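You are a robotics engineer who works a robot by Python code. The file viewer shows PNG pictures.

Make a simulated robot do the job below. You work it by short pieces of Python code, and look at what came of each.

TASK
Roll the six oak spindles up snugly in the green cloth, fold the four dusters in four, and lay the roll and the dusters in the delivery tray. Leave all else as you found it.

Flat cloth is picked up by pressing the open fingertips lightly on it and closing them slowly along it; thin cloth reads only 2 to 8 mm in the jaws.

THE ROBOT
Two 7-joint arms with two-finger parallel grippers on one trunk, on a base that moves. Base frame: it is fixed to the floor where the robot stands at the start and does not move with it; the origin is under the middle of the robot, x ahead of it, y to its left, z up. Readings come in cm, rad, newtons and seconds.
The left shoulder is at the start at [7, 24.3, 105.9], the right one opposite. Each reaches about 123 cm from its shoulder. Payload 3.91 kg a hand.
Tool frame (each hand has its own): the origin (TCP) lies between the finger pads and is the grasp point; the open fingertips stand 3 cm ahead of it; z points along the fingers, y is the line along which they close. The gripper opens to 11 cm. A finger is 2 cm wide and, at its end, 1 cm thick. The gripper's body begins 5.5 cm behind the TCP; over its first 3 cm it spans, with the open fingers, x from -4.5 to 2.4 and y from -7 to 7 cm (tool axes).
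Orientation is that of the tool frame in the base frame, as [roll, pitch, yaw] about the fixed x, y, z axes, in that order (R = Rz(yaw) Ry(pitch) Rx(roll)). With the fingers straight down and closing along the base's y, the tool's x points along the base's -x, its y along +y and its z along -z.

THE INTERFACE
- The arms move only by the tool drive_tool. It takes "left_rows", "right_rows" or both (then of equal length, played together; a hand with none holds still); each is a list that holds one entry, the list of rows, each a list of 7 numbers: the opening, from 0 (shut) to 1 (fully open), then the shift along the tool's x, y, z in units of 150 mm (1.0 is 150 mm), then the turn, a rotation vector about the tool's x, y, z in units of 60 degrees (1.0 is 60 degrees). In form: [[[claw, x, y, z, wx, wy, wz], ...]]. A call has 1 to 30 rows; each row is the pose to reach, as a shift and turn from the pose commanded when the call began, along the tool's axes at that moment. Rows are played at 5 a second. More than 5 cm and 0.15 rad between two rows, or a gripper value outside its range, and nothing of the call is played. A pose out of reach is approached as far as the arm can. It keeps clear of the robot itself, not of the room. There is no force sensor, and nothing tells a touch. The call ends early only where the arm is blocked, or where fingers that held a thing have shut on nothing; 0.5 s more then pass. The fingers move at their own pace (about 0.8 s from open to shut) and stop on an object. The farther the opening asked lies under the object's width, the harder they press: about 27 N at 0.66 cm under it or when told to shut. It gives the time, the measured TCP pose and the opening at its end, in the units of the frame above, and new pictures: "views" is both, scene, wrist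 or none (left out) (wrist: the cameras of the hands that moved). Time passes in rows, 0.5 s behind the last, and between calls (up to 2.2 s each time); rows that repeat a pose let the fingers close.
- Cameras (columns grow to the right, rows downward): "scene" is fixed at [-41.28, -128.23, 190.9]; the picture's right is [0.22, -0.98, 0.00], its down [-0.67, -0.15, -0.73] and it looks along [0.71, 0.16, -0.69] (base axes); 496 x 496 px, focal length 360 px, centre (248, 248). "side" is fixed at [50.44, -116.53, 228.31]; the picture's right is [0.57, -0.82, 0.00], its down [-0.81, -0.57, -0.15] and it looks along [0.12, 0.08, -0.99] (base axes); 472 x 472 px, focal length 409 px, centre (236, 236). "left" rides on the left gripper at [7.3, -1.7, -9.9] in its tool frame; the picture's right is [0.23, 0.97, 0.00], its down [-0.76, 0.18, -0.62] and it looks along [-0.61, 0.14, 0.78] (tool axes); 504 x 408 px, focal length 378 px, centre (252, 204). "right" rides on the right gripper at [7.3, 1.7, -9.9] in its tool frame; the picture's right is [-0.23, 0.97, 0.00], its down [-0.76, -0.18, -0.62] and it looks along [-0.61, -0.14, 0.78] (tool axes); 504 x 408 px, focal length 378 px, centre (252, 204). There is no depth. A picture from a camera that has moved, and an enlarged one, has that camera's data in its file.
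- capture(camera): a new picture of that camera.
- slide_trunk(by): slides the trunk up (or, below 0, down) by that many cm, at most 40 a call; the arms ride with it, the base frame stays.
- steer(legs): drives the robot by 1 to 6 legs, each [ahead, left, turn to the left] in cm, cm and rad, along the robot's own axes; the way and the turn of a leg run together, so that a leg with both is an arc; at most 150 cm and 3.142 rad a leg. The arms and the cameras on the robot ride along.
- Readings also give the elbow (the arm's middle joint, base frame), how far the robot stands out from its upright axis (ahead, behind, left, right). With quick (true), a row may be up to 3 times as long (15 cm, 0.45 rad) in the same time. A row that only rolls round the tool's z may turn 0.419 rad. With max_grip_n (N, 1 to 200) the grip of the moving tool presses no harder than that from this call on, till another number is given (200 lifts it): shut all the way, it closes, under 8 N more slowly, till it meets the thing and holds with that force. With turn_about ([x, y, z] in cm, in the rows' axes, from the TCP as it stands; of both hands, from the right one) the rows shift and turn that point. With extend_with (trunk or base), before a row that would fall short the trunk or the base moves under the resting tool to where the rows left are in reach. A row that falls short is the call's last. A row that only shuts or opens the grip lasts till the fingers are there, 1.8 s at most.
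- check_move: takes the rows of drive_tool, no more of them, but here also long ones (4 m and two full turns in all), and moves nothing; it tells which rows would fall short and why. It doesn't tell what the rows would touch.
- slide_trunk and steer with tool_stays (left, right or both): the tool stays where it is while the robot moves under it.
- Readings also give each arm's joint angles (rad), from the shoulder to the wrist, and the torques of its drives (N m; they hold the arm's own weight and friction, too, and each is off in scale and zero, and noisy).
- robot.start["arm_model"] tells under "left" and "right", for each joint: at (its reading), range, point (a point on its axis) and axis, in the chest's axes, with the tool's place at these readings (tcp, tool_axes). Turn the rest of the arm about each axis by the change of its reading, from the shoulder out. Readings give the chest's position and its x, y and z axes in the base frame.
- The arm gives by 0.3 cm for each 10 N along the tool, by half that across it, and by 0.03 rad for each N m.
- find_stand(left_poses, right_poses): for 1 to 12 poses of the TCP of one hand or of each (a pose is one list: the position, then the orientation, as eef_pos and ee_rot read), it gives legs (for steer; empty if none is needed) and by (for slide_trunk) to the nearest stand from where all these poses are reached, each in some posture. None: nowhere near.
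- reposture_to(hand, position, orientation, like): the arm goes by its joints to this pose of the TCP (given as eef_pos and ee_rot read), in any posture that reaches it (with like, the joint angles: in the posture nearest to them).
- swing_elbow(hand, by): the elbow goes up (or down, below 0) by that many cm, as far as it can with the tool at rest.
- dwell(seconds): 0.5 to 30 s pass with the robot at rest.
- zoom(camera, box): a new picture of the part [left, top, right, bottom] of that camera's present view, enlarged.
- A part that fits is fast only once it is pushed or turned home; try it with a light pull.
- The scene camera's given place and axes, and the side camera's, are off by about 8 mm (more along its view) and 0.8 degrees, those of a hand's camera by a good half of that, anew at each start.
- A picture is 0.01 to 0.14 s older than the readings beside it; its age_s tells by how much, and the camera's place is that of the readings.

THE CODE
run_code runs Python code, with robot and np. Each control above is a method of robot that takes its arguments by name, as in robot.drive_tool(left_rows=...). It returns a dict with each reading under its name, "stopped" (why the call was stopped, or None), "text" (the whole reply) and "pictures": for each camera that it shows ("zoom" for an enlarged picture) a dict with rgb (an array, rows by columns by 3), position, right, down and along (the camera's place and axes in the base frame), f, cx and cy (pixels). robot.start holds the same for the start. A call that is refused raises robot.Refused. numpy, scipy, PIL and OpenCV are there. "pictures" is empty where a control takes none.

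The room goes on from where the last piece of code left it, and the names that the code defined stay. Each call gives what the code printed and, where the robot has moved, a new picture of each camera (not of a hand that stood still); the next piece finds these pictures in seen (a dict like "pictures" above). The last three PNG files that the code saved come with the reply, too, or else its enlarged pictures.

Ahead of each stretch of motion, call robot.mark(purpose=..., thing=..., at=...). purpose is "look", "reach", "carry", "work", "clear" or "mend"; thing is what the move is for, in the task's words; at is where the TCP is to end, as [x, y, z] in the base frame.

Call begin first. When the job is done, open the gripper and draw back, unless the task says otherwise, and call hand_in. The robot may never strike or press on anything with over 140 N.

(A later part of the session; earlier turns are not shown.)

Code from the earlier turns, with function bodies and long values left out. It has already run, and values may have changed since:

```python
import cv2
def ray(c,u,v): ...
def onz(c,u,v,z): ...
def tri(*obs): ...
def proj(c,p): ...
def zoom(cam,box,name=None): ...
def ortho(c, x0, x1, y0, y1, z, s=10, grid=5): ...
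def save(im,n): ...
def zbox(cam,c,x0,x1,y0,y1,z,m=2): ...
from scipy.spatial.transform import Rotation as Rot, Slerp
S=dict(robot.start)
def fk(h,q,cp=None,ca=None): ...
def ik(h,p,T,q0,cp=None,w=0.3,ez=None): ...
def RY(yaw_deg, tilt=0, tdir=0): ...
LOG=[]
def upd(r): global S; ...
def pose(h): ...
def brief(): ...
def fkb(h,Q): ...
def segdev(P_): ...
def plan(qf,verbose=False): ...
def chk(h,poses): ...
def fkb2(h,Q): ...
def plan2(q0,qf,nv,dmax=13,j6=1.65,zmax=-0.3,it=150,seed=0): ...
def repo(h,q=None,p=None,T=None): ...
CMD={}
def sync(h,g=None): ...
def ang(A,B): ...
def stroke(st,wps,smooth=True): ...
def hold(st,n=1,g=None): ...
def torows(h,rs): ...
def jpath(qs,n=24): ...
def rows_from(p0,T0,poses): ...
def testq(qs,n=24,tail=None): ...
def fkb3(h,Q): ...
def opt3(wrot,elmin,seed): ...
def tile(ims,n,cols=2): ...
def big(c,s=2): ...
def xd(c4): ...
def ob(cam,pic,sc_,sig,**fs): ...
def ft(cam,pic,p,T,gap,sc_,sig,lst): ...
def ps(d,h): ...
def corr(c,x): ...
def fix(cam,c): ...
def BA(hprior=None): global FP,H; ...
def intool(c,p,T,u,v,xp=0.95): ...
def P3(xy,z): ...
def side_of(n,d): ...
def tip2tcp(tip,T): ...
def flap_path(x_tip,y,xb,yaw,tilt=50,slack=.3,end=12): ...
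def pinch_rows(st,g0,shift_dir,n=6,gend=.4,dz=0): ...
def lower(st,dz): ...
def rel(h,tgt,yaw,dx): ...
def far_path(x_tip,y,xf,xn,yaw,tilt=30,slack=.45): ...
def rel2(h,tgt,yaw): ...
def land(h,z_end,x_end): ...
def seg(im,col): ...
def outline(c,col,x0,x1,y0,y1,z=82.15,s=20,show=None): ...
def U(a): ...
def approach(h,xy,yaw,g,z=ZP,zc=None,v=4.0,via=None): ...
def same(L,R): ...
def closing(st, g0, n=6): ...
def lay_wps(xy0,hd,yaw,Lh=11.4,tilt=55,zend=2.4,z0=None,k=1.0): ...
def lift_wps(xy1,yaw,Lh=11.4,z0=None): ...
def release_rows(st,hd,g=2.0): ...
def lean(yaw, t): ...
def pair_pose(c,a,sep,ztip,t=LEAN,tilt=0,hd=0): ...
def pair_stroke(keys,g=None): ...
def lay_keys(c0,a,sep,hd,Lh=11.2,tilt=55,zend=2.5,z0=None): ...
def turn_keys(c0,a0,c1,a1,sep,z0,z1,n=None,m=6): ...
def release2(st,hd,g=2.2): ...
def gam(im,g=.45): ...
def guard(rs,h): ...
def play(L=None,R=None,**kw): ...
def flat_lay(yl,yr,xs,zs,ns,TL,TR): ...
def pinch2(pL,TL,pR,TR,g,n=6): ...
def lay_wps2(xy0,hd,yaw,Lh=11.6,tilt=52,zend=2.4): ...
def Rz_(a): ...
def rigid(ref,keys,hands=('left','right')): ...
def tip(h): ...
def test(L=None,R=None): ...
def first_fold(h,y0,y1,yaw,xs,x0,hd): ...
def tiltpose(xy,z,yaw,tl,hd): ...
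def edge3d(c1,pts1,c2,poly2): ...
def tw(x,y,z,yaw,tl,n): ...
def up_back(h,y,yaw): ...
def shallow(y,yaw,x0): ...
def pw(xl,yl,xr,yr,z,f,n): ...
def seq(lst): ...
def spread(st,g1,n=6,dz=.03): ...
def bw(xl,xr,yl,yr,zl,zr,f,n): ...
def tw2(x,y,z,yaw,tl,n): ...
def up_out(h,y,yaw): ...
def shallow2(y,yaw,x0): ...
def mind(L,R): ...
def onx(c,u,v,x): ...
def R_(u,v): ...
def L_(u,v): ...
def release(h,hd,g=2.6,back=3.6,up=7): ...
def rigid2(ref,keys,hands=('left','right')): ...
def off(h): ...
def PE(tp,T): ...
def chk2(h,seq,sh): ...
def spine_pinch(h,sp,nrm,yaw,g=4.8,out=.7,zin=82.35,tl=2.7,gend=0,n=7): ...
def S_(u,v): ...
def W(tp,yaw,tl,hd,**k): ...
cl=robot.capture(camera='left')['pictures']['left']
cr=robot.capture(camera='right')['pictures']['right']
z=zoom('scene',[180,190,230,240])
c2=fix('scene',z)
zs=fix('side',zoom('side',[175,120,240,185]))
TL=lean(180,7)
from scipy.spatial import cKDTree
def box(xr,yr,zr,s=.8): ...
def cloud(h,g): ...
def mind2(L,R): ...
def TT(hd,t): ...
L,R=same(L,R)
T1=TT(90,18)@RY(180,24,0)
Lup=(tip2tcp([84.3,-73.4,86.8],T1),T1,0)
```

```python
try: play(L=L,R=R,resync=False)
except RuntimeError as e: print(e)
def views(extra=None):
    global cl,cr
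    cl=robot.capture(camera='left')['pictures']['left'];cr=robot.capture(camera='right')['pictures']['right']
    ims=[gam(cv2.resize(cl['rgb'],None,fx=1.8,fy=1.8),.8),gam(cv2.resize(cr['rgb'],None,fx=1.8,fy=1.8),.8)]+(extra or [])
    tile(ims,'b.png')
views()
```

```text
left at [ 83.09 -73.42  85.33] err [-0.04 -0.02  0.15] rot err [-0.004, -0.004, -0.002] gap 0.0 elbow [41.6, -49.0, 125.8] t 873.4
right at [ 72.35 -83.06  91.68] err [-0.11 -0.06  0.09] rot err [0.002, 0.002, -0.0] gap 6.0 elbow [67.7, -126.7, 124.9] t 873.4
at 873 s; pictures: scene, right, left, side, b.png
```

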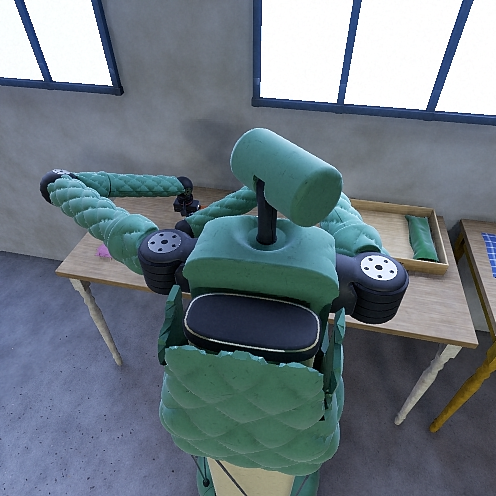

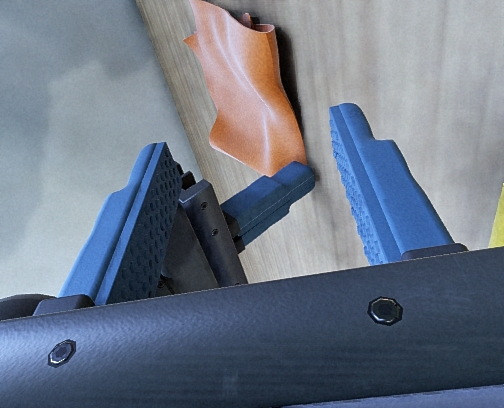

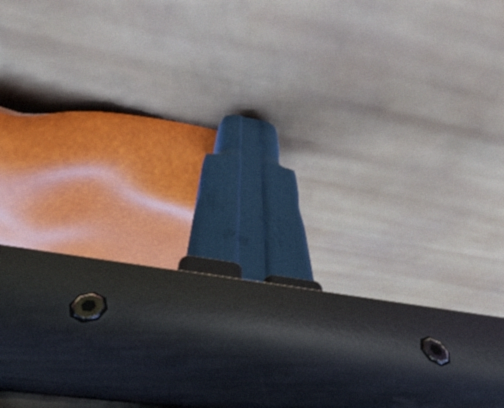

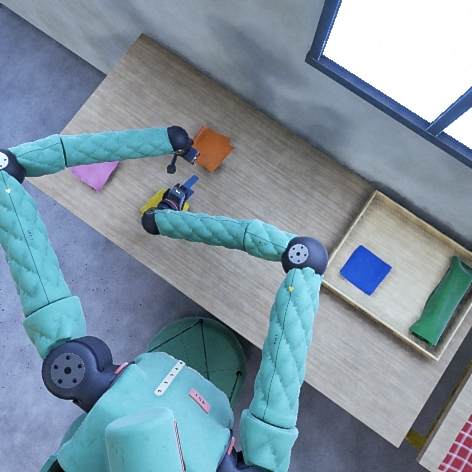

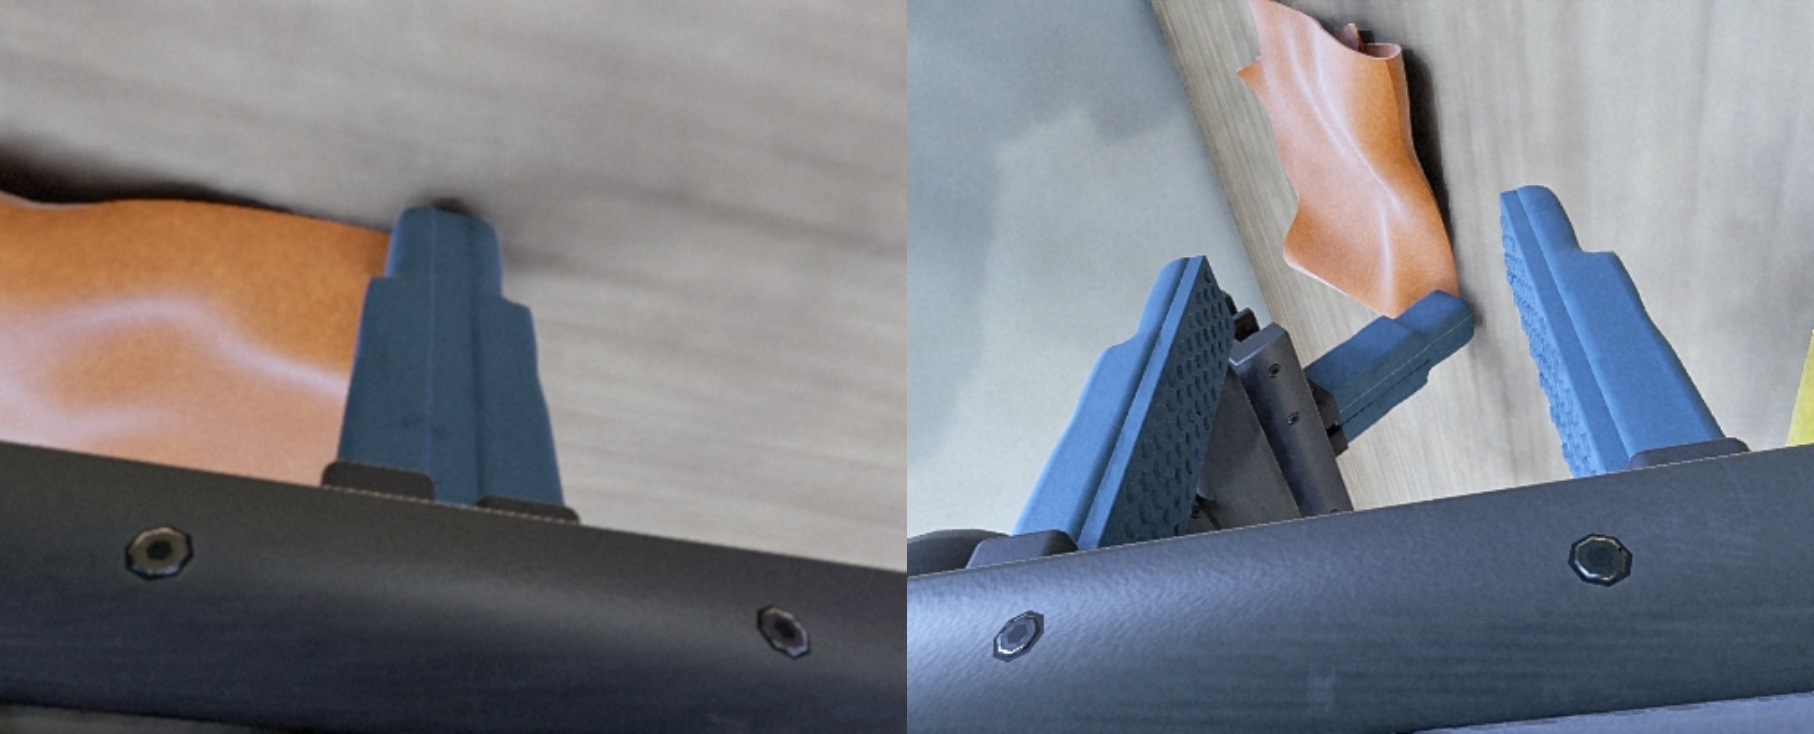

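```python
zs=fix('side',zoom('side',[175,120,240,185]));z1=zoom('right',[170,0,330,200])
tile([ortho(zs,77,100,-91,-66,83,32),gam(cv2.resize(z1['rgb'],None,fx=2,fy=2),.7)],'a.png')
print(S['left_joint torques'],[l['left_joint torques'] for l in LOG[-4:]],[l['left_eef_pos'] for l in LOG[-4:]])
```

```text
[42.52, 2.39, 14.95, 0.76, -0.12, -0.38, -0.31] [[21.84, -10.09, 17.61, 0.54, -0.12, -0.42, -0.45], [22.43, -8.52, 17.48, 2.36, -0.23, -0.57, -0.31], [37.78, -4.49, 18.12, 1.13, -0.13, -0.19, -0.39], [42.52, 2.39, 14.95, 0.76, -0.12, -0.38, -0.31]] [[66.36, -46.07, 96.43], [66.36, -46.05, 96.41], [79.91, -64.98, 95.1], [83.09, -73.42, 85.33]]
at 873 s; pictures: none, as the robot has not moved
```

View /workspace/a.png

```text
The path /workspace/a.png does not exist. Please provide a valid path.
```

```python
import os;print(os.getcwd())
tile([ortho(zs,77,100,-91,-66,83,32),gam(cv2.resize(z1['rgb'],None,fx=2,fy=2),.7)],'c.png')
```

```text
/workdir/runs/start0
at 873 s; pictures: none, as the robot has not moved
```

View /workdir/runs/start0/c.png

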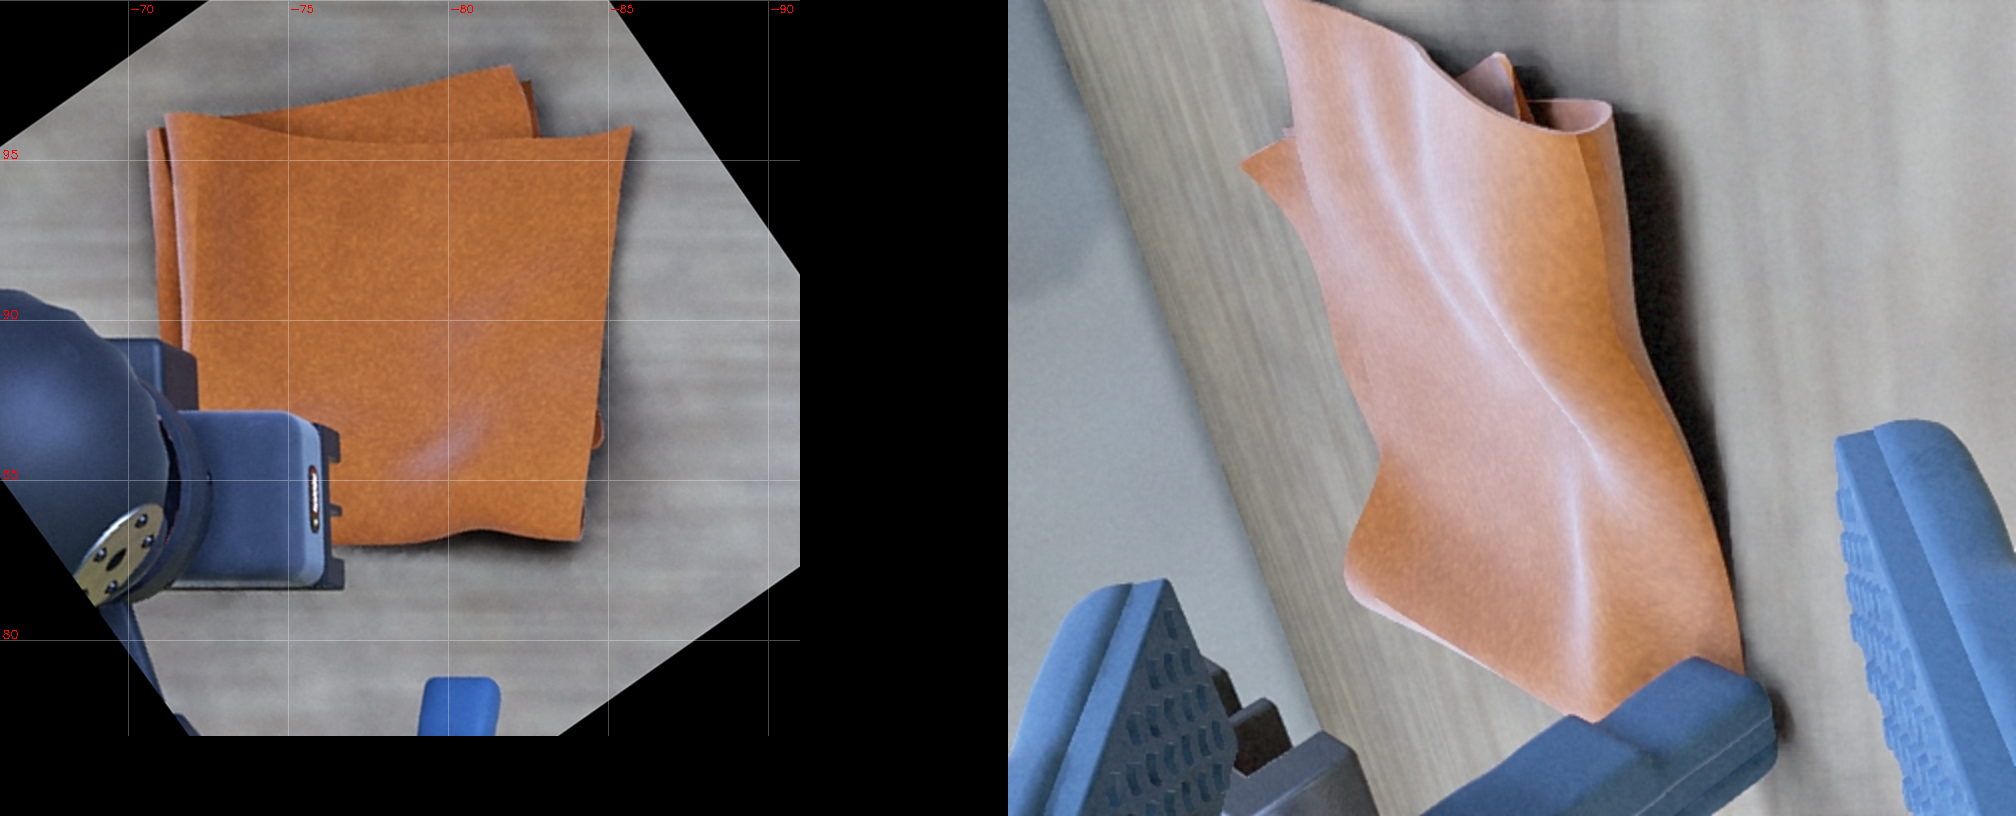

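```python
def Z_(u,v): return ((u-1008)/2,v/2)
for uv in((1612,110),(1627,220),(1637,320),(1690,450),(1730,570),(1745,665)):
    print(uv,[onx(z1,*Z_(*uv),x).round(2).tolist() for x in(83.1,83.5)])
print('bottom of loop',[onx(z1,*Z_(1530,103),x).round(2).tolist() for x in(84,85,86)])
print('inner nose',[onx(z1,*Z_(1502,55),x).round(2).tolist() for x in(86,86.5)])
print('tip corner',[onx(z1,*Z_(1778,740),x).round(2).tolist() for x in(82.5,)], tip('left'))
print('L nose',[[onx(cl,*L_(u,v),x).round(2).tolist() for x in(83.1,83.4)] for u,v in((50,205),(160,200),(280,212),(385,233))])
```

```text
(1612, 110) [[83.1, -84.63, 83.04], [83.5, -84.51, 82.79]]
(1627, 220) [[83.1, -83.1, 83.14], [83.5, -82.95, 82.89]]
(1637, 320) [[83.1, -81.62, 83.29], [83.5, -81.44, 83.04]]
(1690, 450) [[83.1, -79.18, 82.76], [83.5, -78.96, 82.5]]
(1730, 570) [[83.1, -76.71, 82.38], [83.5, -76.43, 82.12]]
(1745, 665) [[83.1, -74.71, 82.4], [83.5, -74.4, 82.14]]
bottom of loop [[84.0, -84.91, 83.82], [85.0, -84.64, 83.26], [86.0, -84.38, 82.69]]
inner nose [[86.0, -85.18, 83.0], [86.5, -85.07, 82.72]]
tip corner [[82.5, -73.26, 82.36]] [ 83.5 -73.4  82.2]
L nose [[[83.1, -81.36, 83.48], [83.4, -81.57, 83.1]], [[83.1, -79.65, 82.64], [83.4, -79.81, 82.23]], [[83.1, -77.4, 82.21], [83.4, -77.47, 81.79]], [[83.1, -75.2, 82.19], [83.4, -75.2, 81.76]]]
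at 873 s; pictures: none, as the robot has not moved
```

```python
robot.mark(purpose='mend',thing='orange duster',at=[96.2,-83.6,85.0])
TL=lean(180,7)
L=stroke(CMD['left'],[dict(d=[0,0,1.5],n=2),dict(p=tip2tcp([86,-72.5,89],TL),n=3),dict(p=tip2tcp([96,-77,89],TL),n=4),dict(p=tip2tcp([97.9,-81.3,85.5],TL),n=3),dict(p=tip2tcp([97.9,-81.3,83.6],TL),n=2)])
R=stroke(CMD['right'],[W([78,-83,90],-90,58,180,n=5),W([85,-82.7,88.6],-90,56,180,n=5),W([86.7,-82.7,86.8],-90,56,180,n=2.5),W([86.7,-82.7,85.35],-90,56,180,n=2.5)])
L,R=same(L,R);print(mind2(L,R));test(L,R)
```

```text
(1.84, 14, [9.6, -2.1, -8.0], [0.7, -4.7, -1.2])
left 17 rows; max step 2.74 0.0
right 17 rows; max step 1.44 0.007
every row is in reach
at 873 s; pictures: scene, side
```

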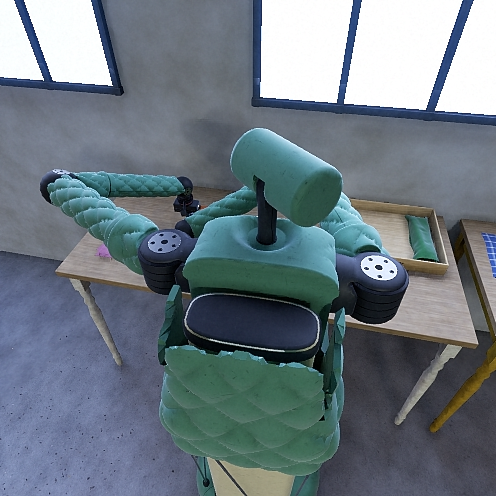

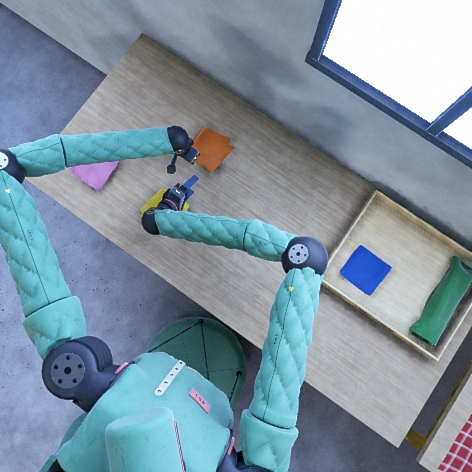

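```python
TL=lean(180,3)
L=stroke(CMD['left'],[dict(d=[0,0,1.5],n=2),dict(p=tip2tcp([86,-72.5,89],TL),T=TL,n=3),dict(p=tip2tcp([96,-77,89],TL),n=4),dict(p=tip2tcp([97.9,-81.3,85.5],TL),n=3),dict(p=tip2tcp([97.9,-81.3,83.6],TL),n=2)])
tl=54;g=2.6;hx=(g/2+1)*np.cos(np.radians(tl));hz=(g/2+1)*np.sin(np.radians(tl))
R=stroke(CMD['right'],[W([78,-83,89],-90,tl,180,g=g,n=5),W([84+hx-1,-82.7,85.3+hz],-90,tl,180,n=5),W([84.3+hx,-82.7,83.4+hz],-90,tl,180,n=2.5),W([84.3+hx,-82.7,81.9+hz],-90,tl,180,n=2.5)])
L,R=same(L,R);print(mind2(L,R));test(L,R)
print(mind2([(tip2tcp([96.6,-83.5,82.1],TL),TL,0)],[R[-1]]))
```

```text
(2.75, 1, [2.4, -7.0, -7.8], [-1.0, -3.7, 3.0])
left 17 rows; max step 2.74 0.023
right 17 rows; max step 1.32 0.014
every row is in reach
(3.46, 0, [9.6, 0.3, -10.1], [0.8, -7.0, -5.5])
at 873 s; pictures: scene, side
```

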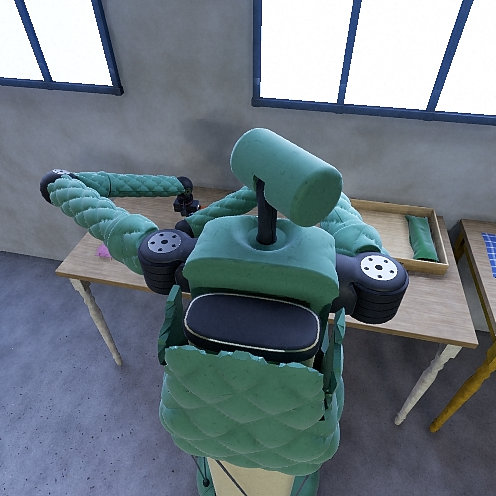

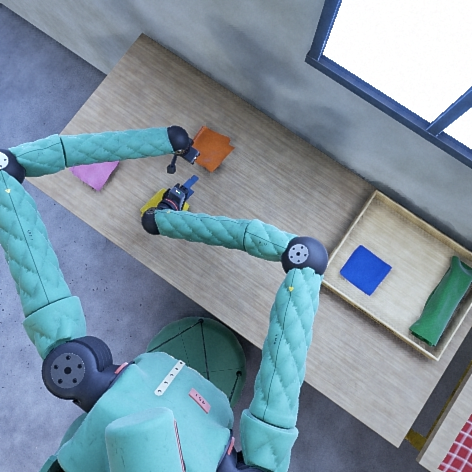

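```python
try: play(L=L,R=R,resync=False)
except RuntimeError as e: print(e)
views();print(S['right_joint torques'],LOG[-2]['right_joint torques'])
```

```text
left at [ 97.7  -81.28  86.72] err [-0.04  0.02  0.12] rot err [-0.0, -0.002, -0.002] gap 0.0 elbow [54.9, -59.3, 125.3] t 877.2
right at [ 83.09 -82.76  85.81] err [-0.13 -0.06  0.29] rot err [0.002, -0.003, -0.002] gap 2.46 elbow [67.7, -128.5, 119.0] t 877.2
[40.86, -4.89, 14.41, -0.64, 0.21, -0.09, 0.09] [40.47, -1.63, 17.49, -2.01, -0.62, -0.58, 0.21]
at 877 s; pictures: scene, right, left, side, b.png
```

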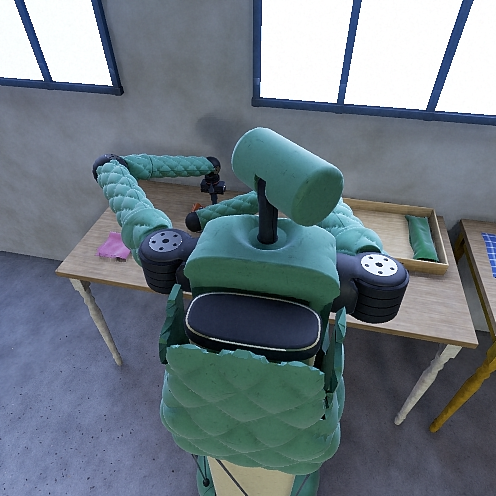

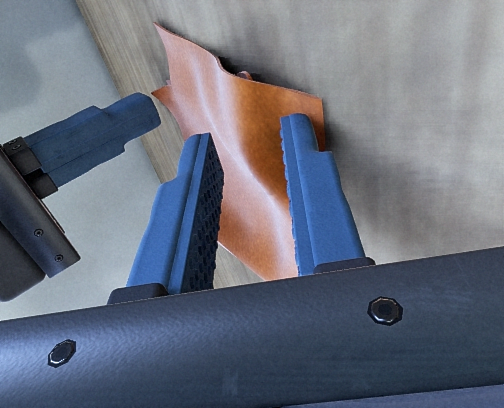

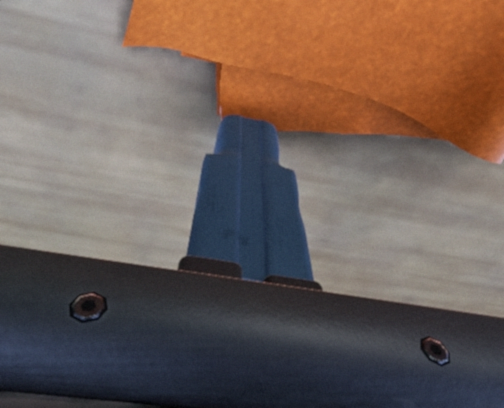

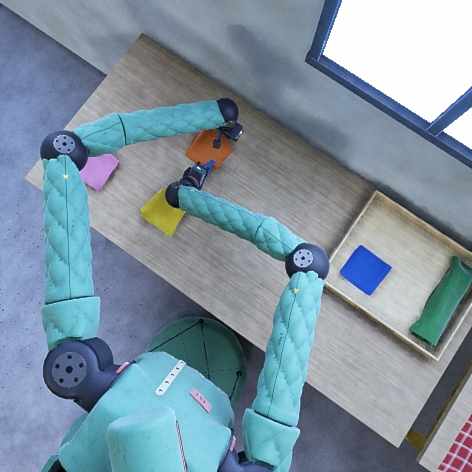

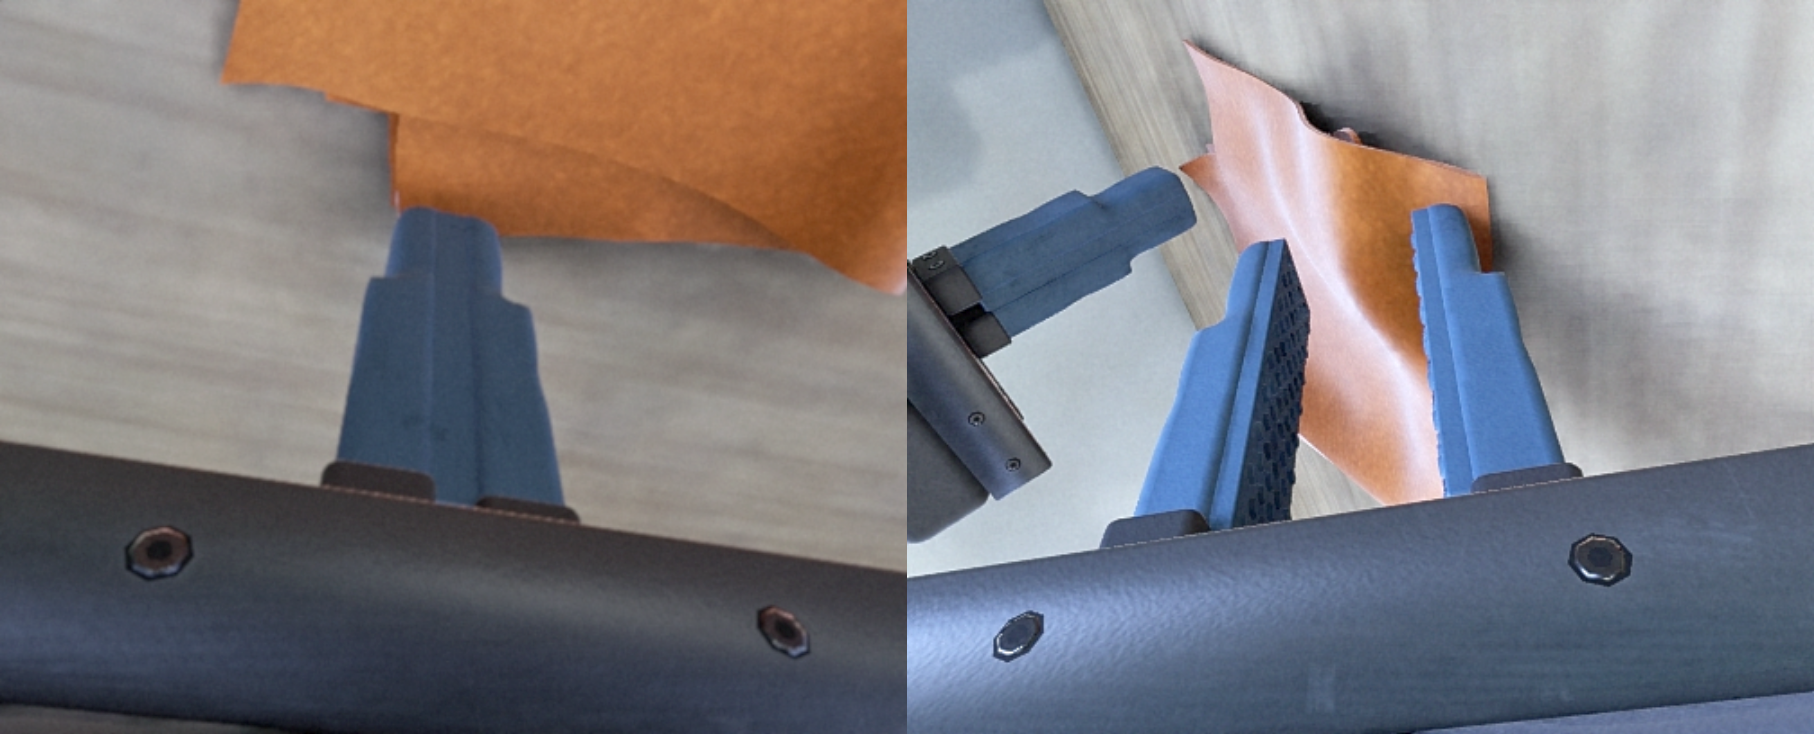

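```python
for nm,(u,v),zz in(('L1',(222,82),82.6),('L4',(327,100),82.2),('L3 edge',(392,115),82.3),('L3',(396,205),82.3),('L2 edge',(400,115),82.5),('L2 edge2',(500,235),82.5),('L1 edge',(500,132),82.6)): print(nm,onz(cl,*L_(u,v),zz).round(2))
L=stroke(CMD['left'],[dict(p=tip2tcp([97.7,-81.3,82.7],TL),n=1.5),dict(p=tip2tcp([97.7,-81.3,81.95],TL),n=2)])
L+=stroke(L[-1],[dict(d=[-1.3,-2.0,0],n=6)])
try: play(L=L,resync=False)
except RuntimeError as e: print(e)
views()
```

```text
L1 [ 95.51 -86.69  82.6 ]
L4 [ 95.55 -84.69  82.2 ]
L3 edge [ 95.51 -83.35  82.3 ]
L3 [ 97.5  -82.92  82.3 ]
L2 edge [ 95.39 -83.19  82.5 ]
L2 edge2 [ 97.59 -80.47  82.5 ]
L1 edge [ 95.22 -81.14  82.6 ]
left at [ 96.27 -83.2   85.33] err [0.03 0.1  0.38] rot err [0.004, -0.004, -0.001] gap 0.0 elbow [54.9, -59.4, 124.5] t 880.3
at 880 s; pictures: scene, left, side, b.png
```

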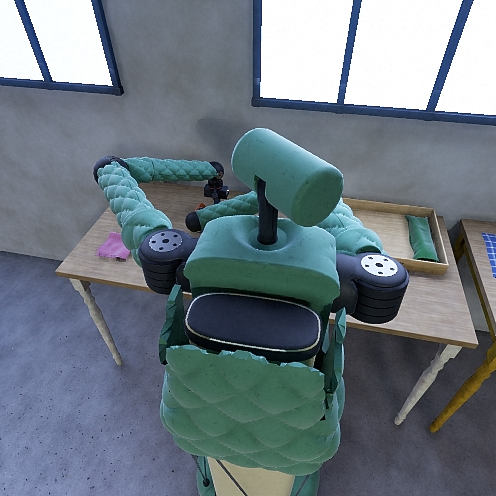

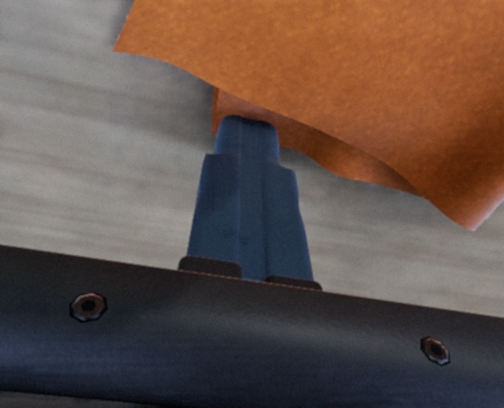

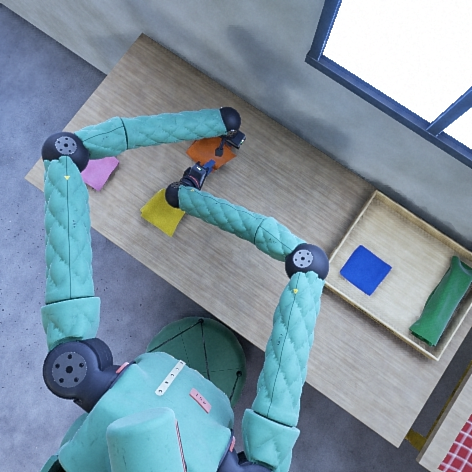

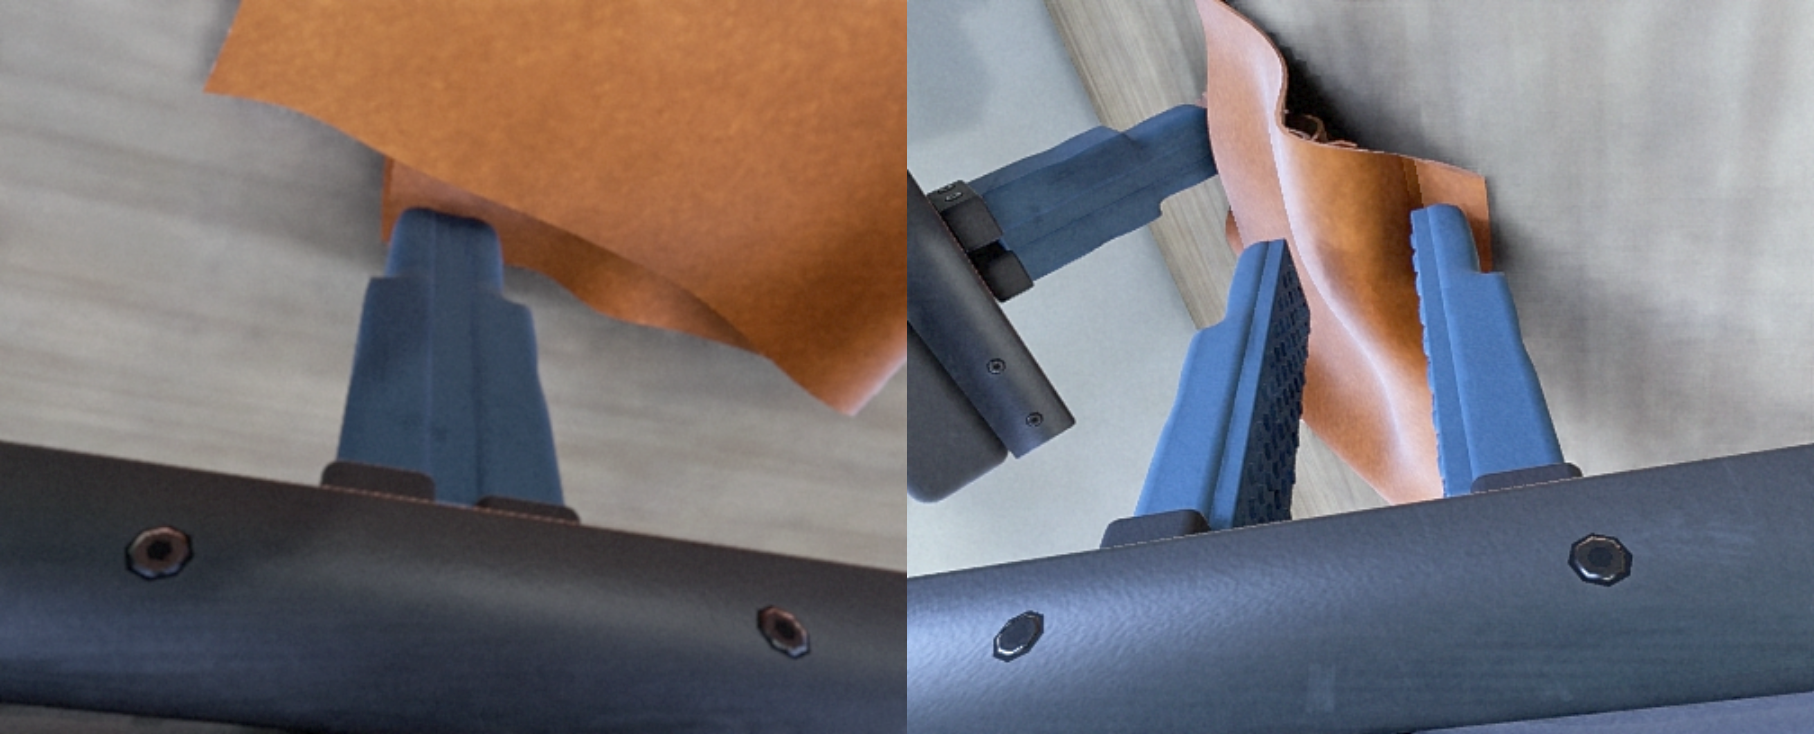

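```python
L=stroke(CMD['left'],[dict(d=[1.4,1.9,0],n=5)])
L+=stroke(L[-1],[dict(d=[0,0,1.3],n=2),dict(p=tip2tcp([96,-78,89],TL),n=3)])
R=hold(CMD['right'],7)+stroke(CMD['right'],[dict(d=[-.2,0,1.3],n=2),dict(d=[-4,0,3],n=3)])
L,R=same(L,R)
L2=stroke(L[-1],[dict(p=tip2tcp([86,-71.5,89],TL),g=3.8,n=5),dict(p=tip2tcp([84,-71.5,87],TL),n=3)])
R2=stroke(R[-1],[W([75,-83,89.5],-90,58,180,g=5.5,n=4)])
L,R=same(L+L2,R+R2);print(mind2(L,R))
assert mind2(L,R)[0]>1.5
try: play(L=L,R=R,resync=False)
except RuntimeError as e: print(e)
zs=fix('side',zoom('side',[175,120,240,185]));views([ortho(zs,77,100,-91,-66,83,32)])
```

```text
(3.32, 0, [9.6, -2.1, -10.1], [2.4, -7.0, -5.5])
left at [ 83.77 -71.45  90.06] err [-0.07  0.05  0.06] rot err [-0.002, -0.004, -0.002] gap 3.83 elbow [41.0, -48.7, 127.5] t 885.4
right at [ 72.31 -83.06  91.11] err [-0.15 -0.06  0.02] rot err [0.005, -0.003, 0.002] gap 5.45 elbow [67.9, -127.9, 121.9] t 885.4
at 885 s; pictures: scene, right, left, side, b.png
```

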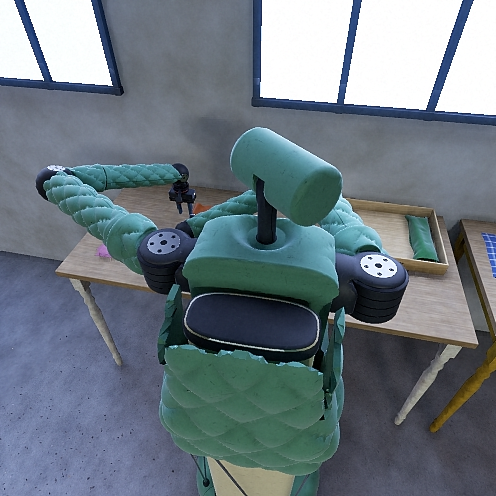

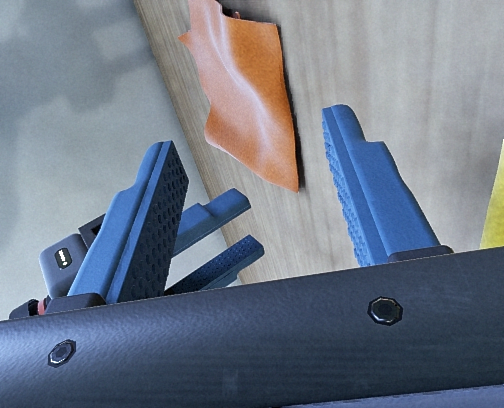

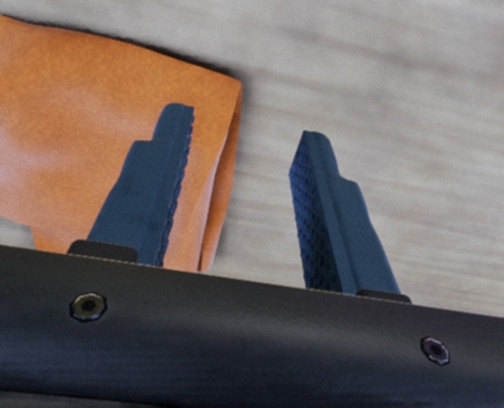

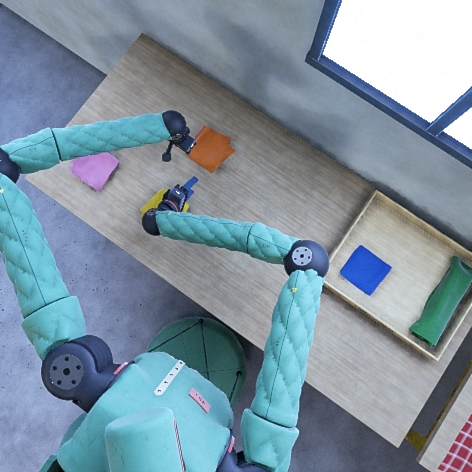

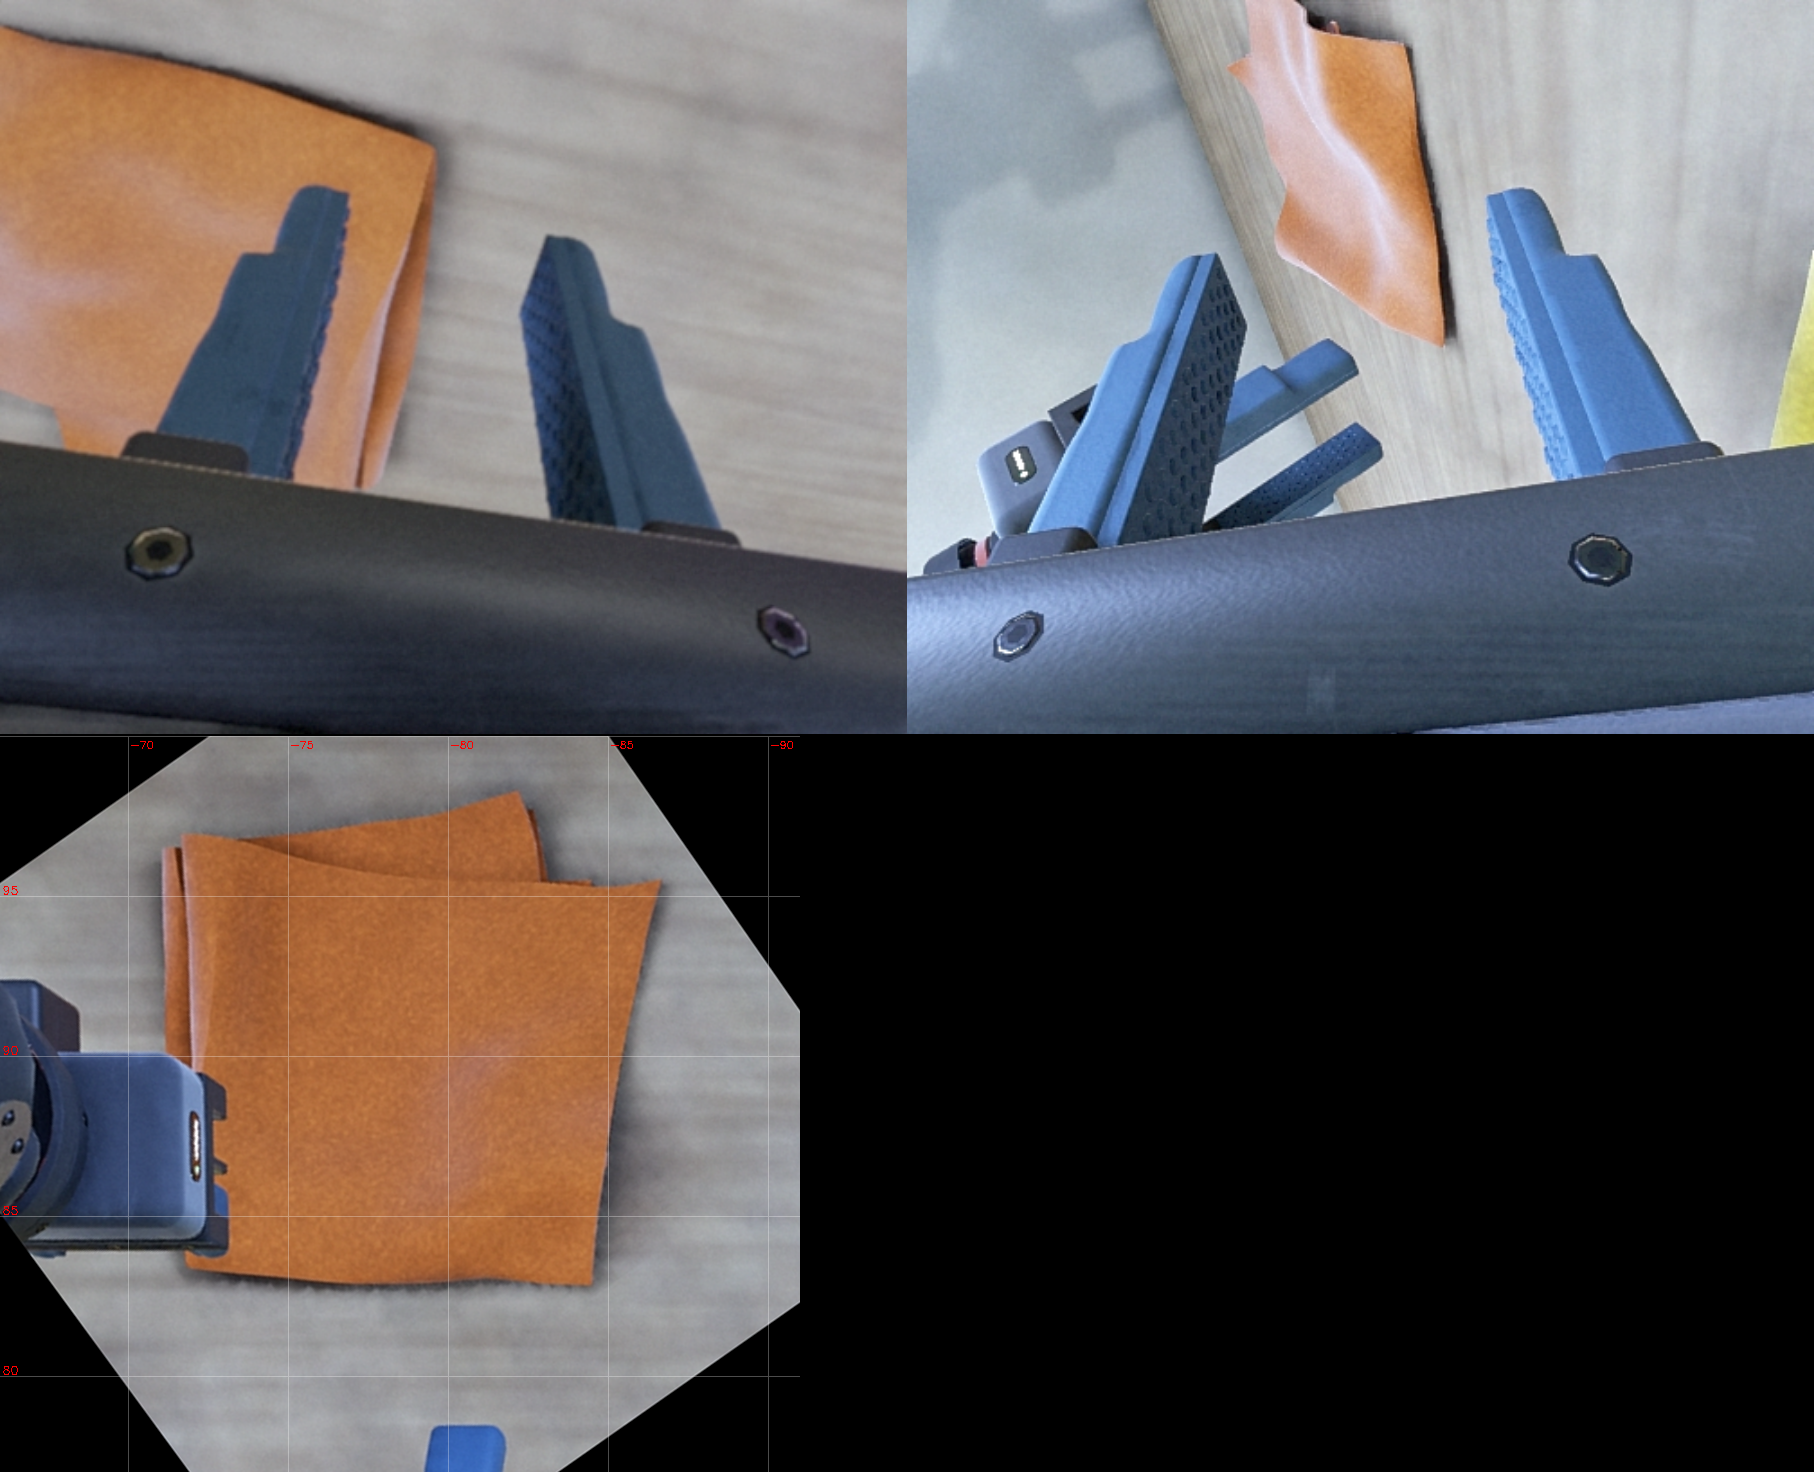

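```python
robot.mark(purpose='mend',thing='orange duster',at=[93.4,-85.5,85.0])
K=np.array([95.7,-86.6]);e=U(168);nn=U(78)
c=K+2.4*e+.6*nn
R=stroke(CMD['right'],[W([82,-86,91],-94,35,180,g=4,n=5),W([91.5,-85.8,88],-102,5,180,g=3.2,n=6),W([c[0],c[1],84.6],-102,1,-12,n=3)])
L=stroke(CMD['left'],[dict(d=[0,3,4],n=3),dict(p=[84,-60,100],T=lean(170,3),g=5,n=6)])
L,R=same(L,R);print(mind2(L,R))
assert mind2(L,R)[0]>1.5
try: play(L=L,R=R,resync=False)
except RuntimeError as ex: print(ex)
views();print([l for l in S['text'].split('\n') if 'allow' in l])
```

```text
(5.4, 1, [9.6, -3.7, -8.0], [-5.5, -3.5, -7.5])
left at [ 83.89 -59.99 100.1 ] err [-0.11  0.01  0.1 ] rot err [-0.003, 0.001, 0.005] gap 4.84 elbow [34.8, -45.9, 129.7] t 889.1
right at [ 93.39 -85.56  87.68] err [-0.14 -0.03  0.08] rot err [0.0, 0.0, 0.0] gap 3.16 elbow [66.9, -128.7, 114.8] t 889.1
["left joints allow a turn about the tool's z of: [3.142, -2.793]", "right joints allow a turn about the tool's z of: [3.316, -2.618]"]
at 889 s; pictures: scene, right, left, side, b.png
```

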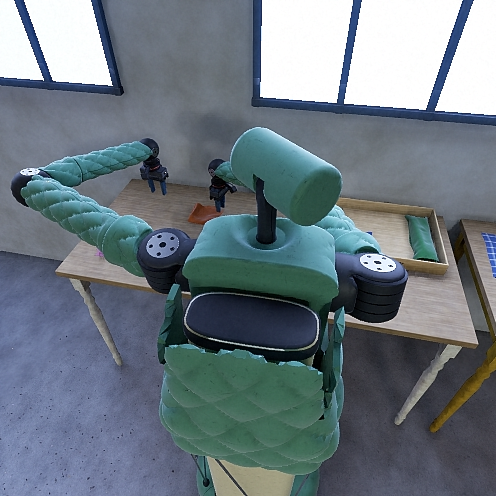

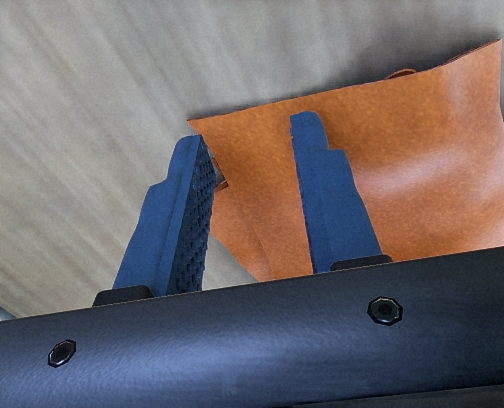

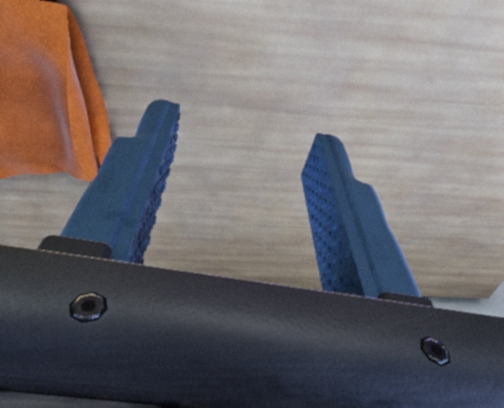

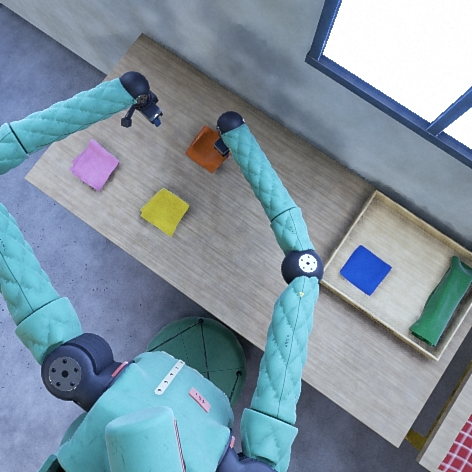

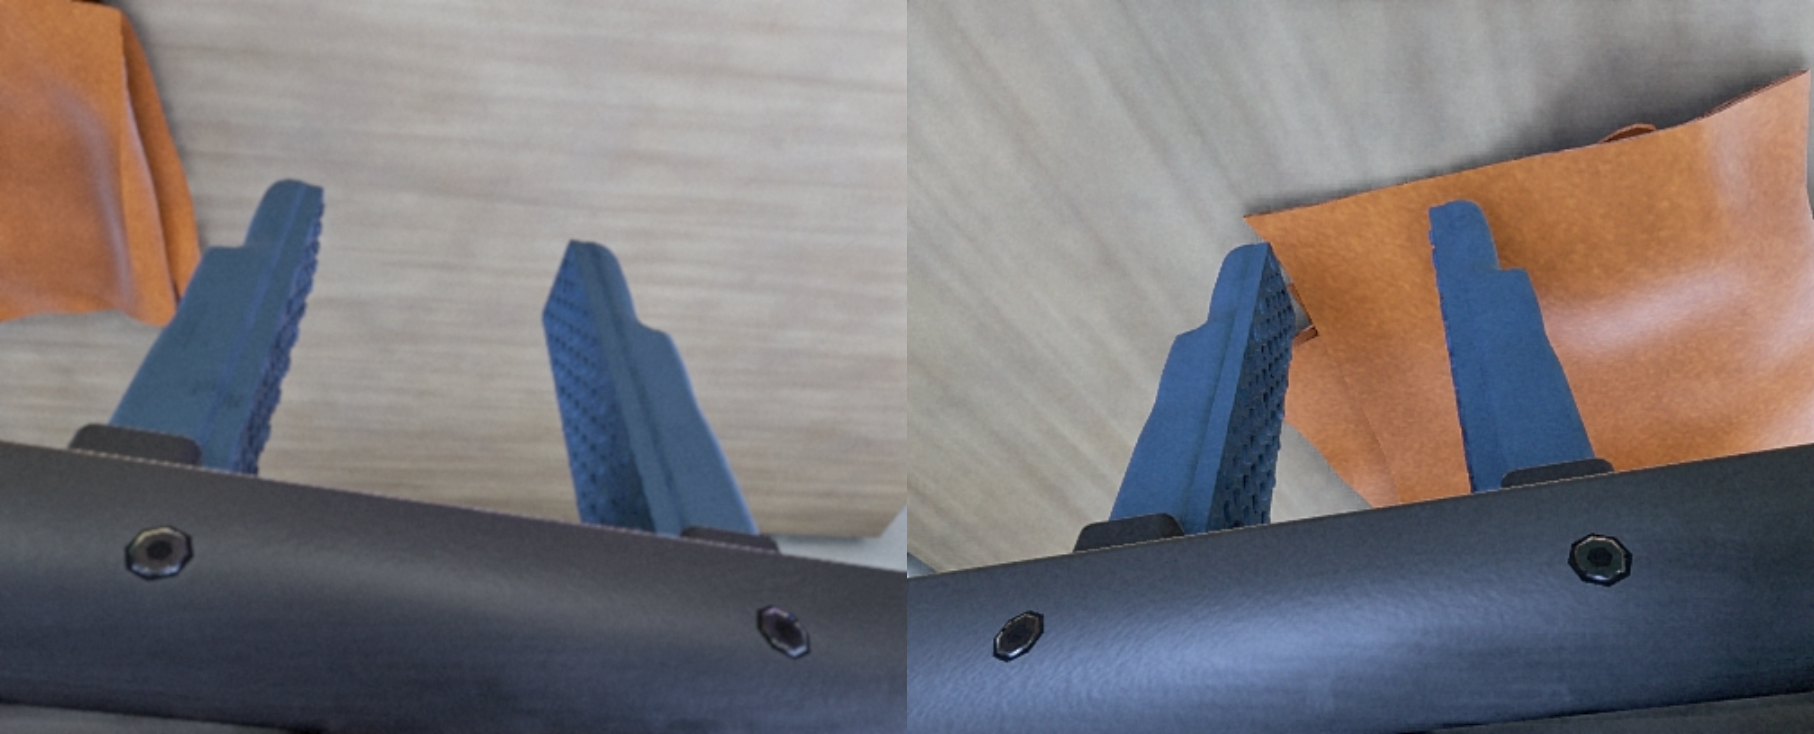

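```python
for zz in(82.2,82.8): print([onz(cr,*R_(u,v),zz)[:2].round(2).tolist() for u,v in((1245,215),(1350,195),(1450,175),(1590,145),(1290,285),(1316,332))])
K=onz(cr,*R_(1245,215),82.8)[:2];K2=onz(cr,*R_(1450,175),82.6)[:2];e=(K2-K)/np.linalg.norm(K2-K);nn=np.array([e[1],-e[0]]);print(K,e,nn,np.degrees(np.arctan2(e[1],e[0])))
```

```text
[[95.91, -86.81], [93.35, -86.17], [90.99, -85.6], [87.79, -84.88], [95.88, -84.58], [95.96, -82.93]]
[[95.7, -87.03], [93.24, -86.42], [90.96, -85.87], [87.9, -85.18], [95.67, -84.88], [95.75, -83.3]]
[ 95.7  -87.03] [-0.97  0.26] [0.26 0.97] 165.1504128763035
at 889 s; pictures: none, as the robot has not moved
```

```python
def edge_pinch(h,inner,hd,yaw,g,zin,tl=1.5,n=6):
    """inner: xy of the still finger's face; hd: heading toward the moving finger"""
    u=np.r_[U(hd),0];T=RY(yaw,tl,hd);ty=T[:,1]*np.sign(T[:,1]@u)
    at=lambda gg,dz=0:tip2tcp(np.r_[inner,zin]+ty*gg/2+[0,0,dz],T)
    rows=stroke(CMD[h],[dict(p=at(g,1.1),T=T,g=g,v=1.2),dict(p=at(g),v=.55)])
    rows+=[(at(max(gg,.3)),T,gg) for gg in np.linspace(g,0,n+1)[1:]]
    return rows+hold(rows[-1],1)
K=np.array([95.75,-86.95]);e=U(165.5);nn=U(75.5)
R=edge_pinch('right',K+4.1*e+.75*nn,-14.5,-104.5,3.2,81.88)
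R+=stroke(R[-1],[dict(d=[0,0,.8],n=2),dict(d=[-.8,.6,3.5],n=3)])
try: play(R=R,resync=False)
except RuntimeError as ex: print(ex)
z=zoom('scene',[180,185,230,235]);views([gam(cv2.resize(z['rgb'],None,fx=1.5,fy=1.5),.7)])
```

```text
right at [ 91.29 -84.61  89.24] err [-0.1   0.04  0.06] rot err [-0.004, 0.001, 0.002] gap 0.0 elbow [67.1, -129.1, 115.2] t 893.3
at 893 s; pictures: scene, right, side, b.png
```

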